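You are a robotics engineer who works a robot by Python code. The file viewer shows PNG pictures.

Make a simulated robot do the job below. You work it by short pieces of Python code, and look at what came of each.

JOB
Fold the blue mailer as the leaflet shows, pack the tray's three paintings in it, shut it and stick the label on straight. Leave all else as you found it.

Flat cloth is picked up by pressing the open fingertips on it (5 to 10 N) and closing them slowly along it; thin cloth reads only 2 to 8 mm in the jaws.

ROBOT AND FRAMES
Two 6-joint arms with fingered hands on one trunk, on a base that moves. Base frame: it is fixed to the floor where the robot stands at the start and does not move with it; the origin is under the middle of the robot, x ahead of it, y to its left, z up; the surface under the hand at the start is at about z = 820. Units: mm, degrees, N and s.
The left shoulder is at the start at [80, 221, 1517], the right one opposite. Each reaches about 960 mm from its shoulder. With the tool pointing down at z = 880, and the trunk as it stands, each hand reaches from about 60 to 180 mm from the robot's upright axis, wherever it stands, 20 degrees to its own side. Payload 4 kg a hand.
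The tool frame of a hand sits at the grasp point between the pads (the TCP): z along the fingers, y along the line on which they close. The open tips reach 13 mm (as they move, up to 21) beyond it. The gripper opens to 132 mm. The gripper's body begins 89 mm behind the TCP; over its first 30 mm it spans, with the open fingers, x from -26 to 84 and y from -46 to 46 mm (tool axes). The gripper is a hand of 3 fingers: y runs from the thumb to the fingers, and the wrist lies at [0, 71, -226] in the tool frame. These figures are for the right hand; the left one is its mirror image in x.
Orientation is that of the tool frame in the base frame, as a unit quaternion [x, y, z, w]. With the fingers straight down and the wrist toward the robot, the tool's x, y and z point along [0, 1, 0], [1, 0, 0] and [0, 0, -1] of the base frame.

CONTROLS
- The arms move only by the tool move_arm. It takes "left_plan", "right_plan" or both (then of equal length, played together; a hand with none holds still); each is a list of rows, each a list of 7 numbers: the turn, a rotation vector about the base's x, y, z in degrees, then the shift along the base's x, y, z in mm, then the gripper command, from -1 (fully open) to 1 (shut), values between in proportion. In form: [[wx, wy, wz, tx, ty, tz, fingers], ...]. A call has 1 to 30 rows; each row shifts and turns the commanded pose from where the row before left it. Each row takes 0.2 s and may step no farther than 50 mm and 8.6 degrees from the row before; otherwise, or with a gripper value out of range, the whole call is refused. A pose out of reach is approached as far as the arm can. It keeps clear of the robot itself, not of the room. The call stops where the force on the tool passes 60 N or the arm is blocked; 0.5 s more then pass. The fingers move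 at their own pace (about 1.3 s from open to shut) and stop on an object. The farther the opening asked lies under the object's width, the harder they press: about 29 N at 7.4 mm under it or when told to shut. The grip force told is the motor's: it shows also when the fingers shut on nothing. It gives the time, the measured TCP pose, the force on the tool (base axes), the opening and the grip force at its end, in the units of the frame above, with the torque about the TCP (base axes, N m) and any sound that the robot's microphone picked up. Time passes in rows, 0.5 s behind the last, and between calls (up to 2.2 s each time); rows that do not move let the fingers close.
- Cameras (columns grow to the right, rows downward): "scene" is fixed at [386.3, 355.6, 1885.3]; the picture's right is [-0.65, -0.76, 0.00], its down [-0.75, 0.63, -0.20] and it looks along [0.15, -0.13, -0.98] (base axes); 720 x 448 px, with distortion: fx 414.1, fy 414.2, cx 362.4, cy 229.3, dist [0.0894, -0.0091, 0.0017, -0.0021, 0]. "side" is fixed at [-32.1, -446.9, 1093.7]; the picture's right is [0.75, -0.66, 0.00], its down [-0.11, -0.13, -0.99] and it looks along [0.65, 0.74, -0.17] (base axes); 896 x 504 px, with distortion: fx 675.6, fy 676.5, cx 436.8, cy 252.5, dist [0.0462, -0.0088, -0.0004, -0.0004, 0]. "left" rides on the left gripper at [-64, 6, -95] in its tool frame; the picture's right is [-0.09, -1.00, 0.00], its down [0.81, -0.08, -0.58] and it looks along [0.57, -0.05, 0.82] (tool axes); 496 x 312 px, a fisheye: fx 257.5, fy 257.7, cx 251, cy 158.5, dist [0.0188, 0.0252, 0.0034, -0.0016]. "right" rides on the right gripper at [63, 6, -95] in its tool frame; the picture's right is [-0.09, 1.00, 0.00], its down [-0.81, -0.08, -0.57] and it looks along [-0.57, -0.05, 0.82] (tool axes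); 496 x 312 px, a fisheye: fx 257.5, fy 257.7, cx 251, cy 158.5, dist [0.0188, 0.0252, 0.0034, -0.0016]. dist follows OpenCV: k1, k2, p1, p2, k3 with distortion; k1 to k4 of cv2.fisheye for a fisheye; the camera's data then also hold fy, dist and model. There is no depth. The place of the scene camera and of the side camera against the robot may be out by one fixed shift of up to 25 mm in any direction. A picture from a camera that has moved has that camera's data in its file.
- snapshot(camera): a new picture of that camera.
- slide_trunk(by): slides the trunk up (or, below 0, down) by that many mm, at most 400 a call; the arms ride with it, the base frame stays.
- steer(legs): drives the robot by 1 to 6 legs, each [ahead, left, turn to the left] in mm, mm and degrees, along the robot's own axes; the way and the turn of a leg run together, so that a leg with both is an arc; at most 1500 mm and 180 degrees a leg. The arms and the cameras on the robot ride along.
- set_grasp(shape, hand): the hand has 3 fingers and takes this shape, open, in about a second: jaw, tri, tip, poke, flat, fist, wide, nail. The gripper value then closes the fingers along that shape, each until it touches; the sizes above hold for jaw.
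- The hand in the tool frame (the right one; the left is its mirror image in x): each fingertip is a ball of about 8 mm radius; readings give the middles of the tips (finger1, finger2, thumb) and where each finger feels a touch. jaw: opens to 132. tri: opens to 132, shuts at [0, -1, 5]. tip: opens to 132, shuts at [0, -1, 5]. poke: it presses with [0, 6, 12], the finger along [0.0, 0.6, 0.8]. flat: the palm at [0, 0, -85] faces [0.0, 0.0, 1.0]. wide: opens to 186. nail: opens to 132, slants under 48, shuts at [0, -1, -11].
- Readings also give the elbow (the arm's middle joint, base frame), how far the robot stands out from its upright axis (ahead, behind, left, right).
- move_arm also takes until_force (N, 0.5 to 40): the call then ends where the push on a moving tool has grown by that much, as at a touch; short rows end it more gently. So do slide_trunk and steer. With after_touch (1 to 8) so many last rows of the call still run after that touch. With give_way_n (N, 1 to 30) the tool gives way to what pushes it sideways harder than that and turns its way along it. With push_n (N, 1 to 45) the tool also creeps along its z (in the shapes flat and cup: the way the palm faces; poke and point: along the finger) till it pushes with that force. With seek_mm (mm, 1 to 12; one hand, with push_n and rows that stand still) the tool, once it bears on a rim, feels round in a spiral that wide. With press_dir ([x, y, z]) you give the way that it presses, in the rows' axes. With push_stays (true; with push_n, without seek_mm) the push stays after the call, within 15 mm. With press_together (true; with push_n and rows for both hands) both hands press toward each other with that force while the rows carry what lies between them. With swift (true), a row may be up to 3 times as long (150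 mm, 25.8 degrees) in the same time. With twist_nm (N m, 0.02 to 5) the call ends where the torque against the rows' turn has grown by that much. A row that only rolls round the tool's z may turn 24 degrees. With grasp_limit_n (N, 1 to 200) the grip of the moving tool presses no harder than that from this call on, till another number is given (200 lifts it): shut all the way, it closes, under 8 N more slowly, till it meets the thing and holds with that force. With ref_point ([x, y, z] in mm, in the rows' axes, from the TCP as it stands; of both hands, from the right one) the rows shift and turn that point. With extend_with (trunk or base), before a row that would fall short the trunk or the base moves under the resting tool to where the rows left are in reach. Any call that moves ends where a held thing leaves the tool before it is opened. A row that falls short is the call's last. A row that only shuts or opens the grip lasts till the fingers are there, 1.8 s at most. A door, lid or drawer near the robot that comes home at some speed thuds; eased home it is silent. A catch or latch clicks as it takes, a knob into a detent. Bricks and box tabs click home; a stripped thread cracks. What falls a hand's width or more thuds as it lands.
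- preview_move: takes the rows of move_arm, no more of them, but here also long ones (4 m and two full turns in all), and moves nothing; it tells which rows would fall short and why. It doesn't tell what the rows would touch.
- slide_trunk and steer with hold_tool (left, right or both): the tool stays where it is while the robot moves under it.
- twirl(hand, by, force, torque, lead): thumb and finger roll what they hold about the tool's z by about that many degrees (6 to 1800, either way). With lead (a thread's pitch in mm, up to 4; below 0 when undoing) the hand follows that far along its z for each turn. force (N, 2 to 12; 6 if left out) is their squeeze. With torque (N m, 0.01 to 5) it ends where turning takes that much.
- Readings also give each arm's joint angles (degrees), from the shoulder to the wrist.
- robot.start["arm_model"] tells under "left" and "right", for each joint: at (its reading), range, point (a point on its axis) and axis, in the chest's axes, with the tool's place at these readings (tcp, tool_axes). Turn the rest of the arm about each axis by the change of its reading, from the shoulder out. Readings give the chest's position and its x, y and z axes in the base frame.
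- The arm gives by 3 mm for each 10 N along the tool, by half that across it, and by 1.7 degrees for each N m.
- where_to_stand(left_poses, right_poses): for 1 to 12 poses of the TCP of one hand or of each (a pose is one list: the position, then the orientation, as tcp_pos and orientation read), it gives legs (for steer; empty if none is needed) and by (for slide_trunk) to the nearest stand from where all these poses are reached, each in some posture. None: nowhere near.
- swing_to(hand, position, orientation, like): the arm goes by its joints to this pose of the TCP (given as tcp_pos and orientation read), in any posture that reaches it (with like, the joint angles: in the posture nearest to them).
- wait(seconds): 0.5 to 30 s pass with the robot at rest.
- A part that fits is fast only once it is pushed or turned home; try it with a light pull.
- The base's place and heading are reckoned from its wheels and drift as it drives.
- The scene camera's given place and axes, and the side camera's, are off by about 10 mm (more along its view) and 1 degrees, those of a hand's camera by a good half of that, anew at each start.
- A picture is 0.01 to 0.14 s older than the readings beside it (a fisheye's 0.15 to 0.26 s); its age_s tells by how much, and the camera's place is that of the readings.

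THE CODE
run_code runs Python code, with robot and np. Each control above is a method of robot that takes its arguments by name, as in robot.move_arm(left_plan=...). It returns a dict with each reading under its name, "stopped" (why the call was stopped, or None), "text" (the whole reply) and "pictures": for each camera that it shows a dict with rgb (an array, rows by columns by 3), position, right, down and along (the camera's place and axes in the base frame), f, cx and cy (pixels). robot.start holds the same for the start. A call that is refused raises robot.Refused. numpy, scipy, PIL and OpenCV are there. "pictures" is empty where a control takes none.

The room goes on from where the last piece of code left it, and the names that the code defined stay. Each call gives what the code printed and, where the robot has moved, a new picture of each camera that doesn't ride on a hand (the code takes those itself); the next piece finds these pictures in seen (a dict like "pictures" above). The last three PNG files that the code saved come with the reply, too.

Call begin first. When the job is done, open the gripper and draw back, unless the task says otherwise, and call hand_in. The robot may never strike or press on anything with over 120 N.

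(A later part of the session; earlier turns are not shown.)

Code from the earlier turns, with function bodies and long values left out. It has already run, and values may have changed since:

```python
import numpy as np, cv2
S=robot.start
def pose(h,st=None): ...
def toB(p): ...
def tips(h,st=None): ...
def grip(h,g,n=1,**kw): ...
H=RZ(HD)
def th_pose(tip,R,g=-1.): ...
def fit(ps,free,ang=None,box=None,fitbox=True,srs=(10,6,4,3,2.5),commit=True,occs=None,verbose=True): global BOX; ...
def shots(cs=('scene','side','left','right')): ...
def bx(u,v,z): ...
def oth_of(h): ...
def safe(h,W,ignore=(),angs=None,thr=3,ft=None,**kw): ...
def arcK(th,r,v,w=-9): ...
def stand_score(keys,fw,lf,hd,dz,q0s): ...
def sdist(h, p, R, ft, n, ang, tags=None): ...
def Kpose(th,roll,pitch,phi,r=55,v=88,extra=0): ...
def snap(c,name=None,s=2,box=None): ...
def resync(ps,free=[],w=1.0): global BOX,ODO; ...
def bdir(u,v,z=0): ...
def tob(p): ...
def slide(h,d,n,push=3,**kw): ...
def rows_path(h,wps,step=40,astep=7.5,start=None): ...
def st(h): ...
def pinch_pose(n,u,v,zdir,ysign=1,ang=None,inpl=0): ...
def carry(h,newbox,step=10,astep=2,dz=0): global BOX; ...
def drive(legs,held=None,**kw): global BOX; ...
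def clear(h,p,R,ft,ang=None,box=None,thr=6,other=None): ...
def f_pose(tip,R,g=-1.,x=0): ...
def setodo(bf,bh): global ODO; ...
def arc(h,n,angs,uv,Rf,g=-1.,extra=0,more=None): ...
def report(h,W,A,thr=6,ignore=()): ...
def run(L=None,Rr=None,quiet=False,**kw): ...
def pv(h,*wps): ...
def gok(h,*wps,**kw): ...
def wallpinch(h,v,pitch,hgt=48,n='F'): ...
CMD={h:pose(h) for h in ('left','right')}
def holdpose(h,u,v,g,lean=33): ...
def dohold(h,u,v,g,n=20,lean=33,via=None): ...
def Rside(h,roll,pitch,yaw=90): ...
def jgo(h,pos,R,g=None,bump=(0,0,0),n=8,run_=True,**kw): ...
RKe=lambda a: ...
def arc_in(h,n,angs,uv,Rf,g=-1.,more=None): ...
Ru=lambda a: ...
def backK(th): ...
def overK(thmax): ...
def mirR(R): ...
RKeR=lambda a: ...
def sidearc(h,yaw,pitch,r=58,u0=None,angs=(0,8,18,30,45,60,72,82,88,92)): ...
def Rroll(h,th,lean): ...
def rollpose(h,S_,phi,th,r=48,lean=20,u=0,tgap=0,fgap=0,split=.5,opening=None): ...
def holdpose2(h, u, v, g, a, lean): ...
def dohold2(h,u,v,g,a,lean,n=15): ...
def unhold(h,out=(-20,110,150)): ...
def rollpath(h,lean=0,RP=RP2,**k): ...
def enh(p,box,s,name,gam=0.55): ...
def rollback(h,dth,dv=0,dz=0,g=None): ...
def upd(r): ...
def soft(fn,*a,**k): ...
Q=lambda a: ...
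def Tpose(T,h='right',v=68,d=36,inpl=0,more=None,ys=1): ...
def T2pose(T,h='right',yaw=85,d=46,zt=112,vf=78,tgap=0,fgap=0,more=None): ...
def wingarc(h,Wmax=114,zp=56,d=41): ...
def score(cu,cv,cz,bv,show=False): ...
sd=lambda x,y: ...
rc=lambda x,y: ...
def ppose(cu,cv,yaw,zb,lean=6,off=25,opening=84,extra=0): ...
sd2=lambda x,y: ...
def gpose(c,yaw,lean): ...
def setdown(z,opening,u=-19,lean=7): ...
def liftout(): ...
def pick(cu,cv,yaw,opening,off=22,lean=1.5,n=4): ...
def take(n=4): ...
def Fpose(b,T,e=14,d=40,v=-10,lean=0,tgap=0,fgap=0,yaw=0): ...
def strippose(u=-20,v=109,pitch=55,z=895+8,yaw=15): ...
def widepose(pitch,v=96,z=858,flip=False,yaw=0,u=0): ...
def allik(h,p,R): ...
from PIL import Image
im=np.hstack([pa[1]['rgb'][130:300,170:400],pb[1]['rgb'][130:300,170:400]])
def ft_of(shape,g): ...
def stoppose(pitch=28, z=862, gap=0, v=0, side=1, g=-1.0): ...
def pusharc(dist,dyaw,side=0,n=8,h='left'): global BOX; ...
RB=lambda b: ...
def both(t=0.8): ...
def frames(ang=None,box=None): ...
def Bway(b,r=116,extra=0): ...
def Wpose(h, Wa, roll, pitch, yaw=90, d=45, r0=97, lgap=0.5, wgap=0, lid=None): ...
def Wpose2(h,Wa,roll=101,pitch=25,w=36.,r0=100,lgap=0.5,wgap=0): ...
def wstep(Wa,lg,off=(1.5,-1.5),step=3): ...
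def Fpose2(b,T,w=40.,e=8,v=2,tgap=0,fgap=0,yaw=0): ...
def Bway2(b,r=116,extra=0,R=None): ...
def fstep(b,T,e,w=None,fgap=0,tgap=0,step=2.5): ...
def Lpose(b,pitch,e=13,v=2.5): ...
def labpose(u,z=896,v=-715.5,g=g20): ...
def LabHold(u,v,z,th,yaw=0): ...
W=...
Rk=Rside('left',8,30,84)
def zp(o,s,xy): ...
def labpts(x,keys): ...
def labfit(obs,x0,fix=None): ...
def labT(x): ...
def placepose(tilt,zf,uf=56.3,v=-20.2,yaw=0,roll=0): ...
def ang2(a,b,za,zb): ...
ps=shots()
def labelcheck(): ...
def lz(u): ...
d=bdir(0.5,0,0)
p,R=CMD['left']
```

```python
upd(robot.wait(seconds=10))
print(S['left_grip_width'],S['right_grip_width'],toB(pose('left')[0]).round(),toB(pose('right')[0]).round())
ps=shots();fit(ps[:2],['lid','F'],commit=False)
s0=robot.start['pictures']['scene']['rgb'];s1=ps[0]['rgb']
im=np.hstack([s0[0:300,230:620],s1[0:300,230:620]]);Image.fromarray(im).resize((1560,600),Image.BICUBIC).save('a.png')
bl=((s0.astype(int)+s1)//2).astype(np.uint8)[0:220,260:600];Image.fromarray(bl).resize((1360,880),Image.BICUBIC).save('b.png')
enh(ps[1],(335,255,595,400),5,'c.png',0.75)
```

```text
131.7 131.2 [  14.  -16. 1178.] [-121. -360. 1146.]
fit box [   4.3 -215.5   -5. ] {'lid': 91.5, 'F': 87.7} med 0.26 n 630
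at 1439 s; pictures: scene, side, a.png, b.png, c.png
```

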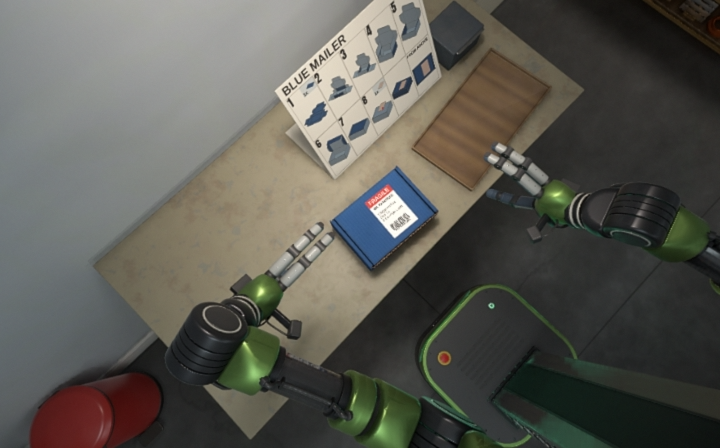

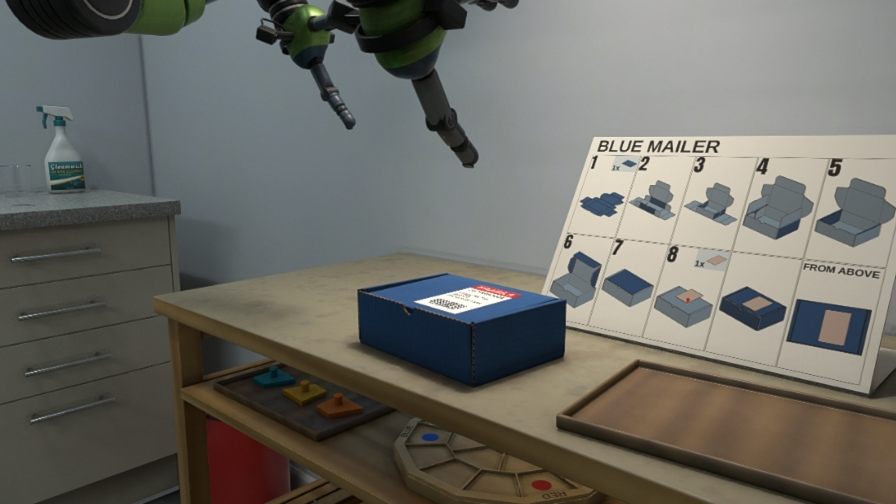

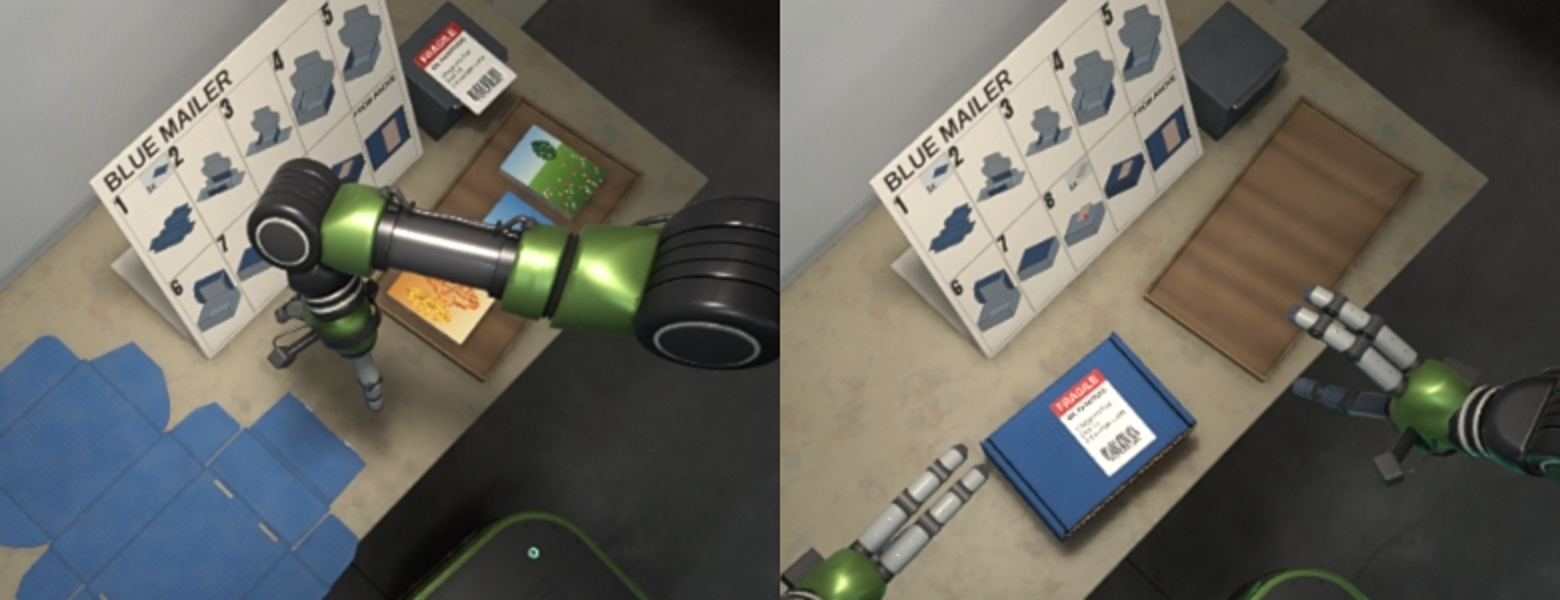

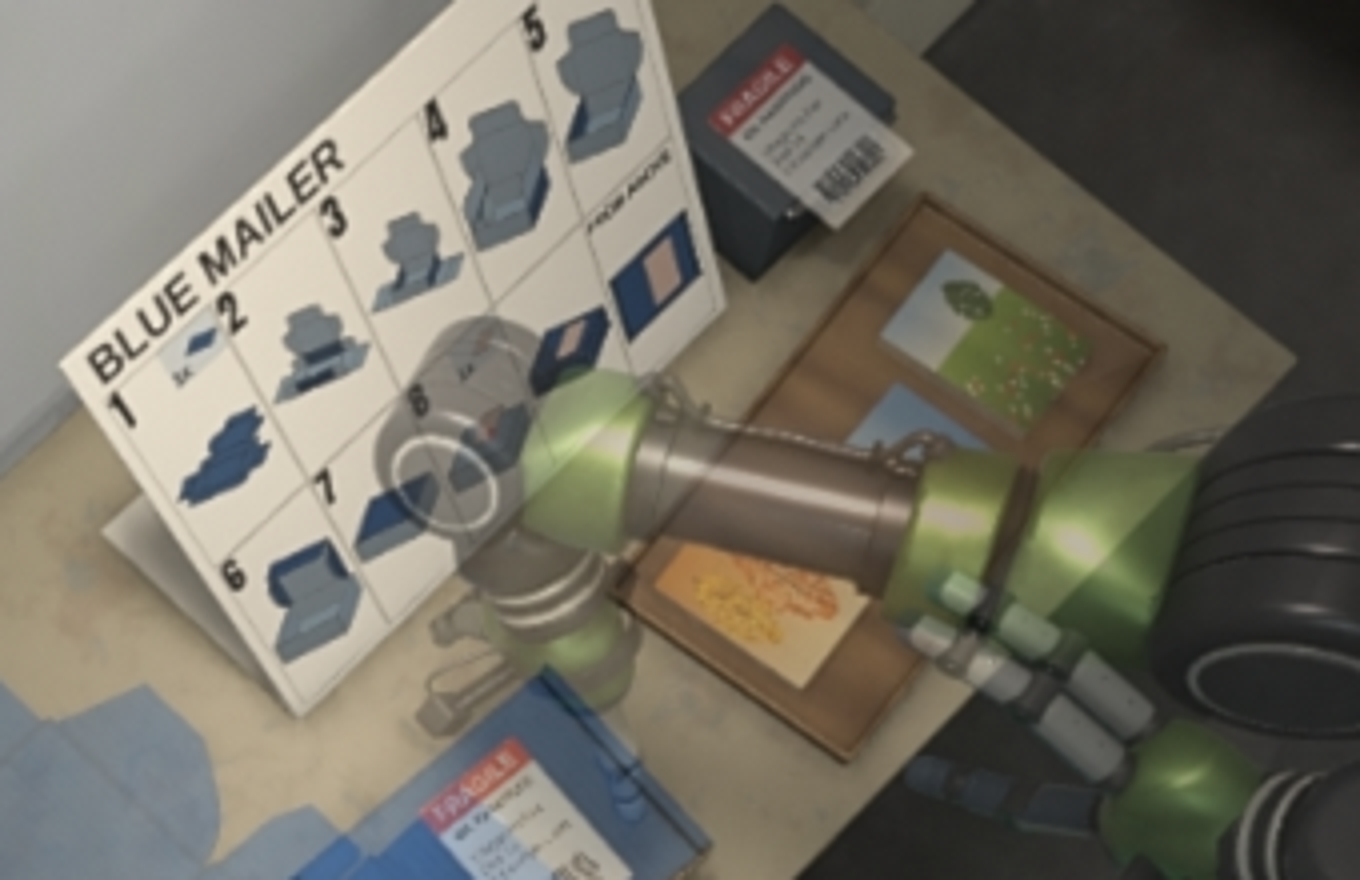

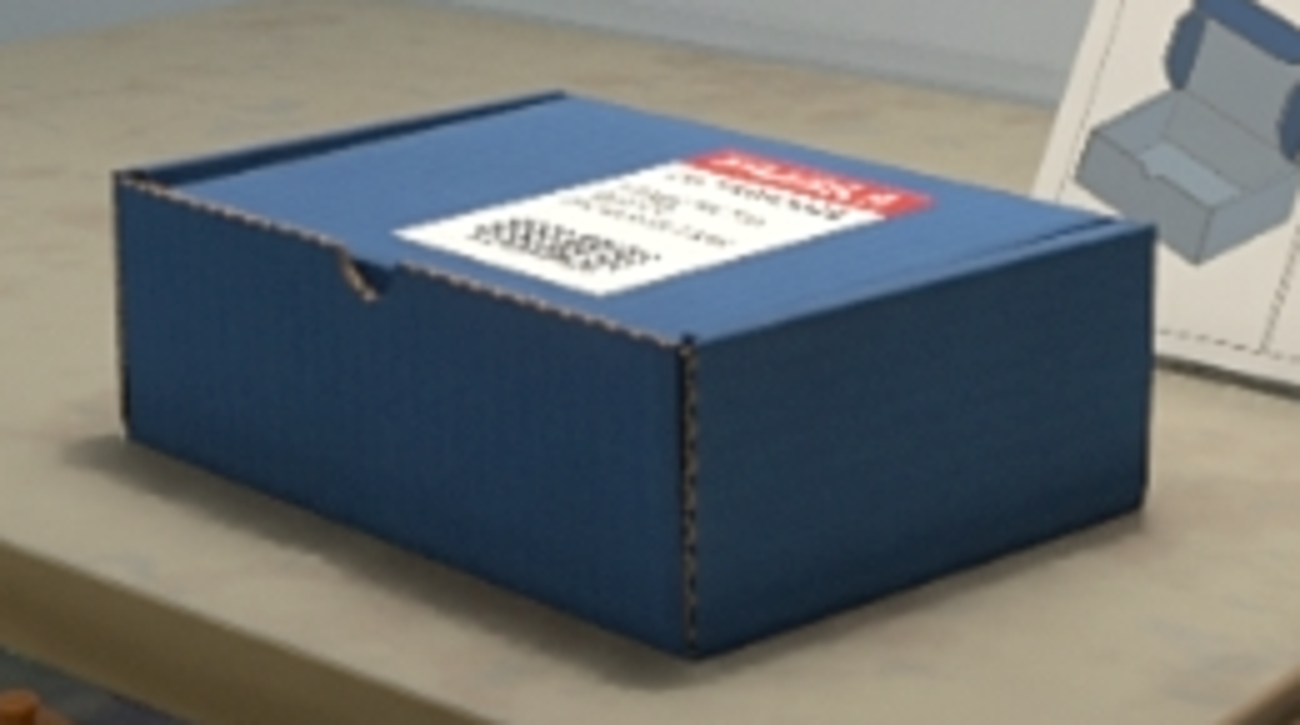

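Request:
hand_in()

```text
Handed in.
```

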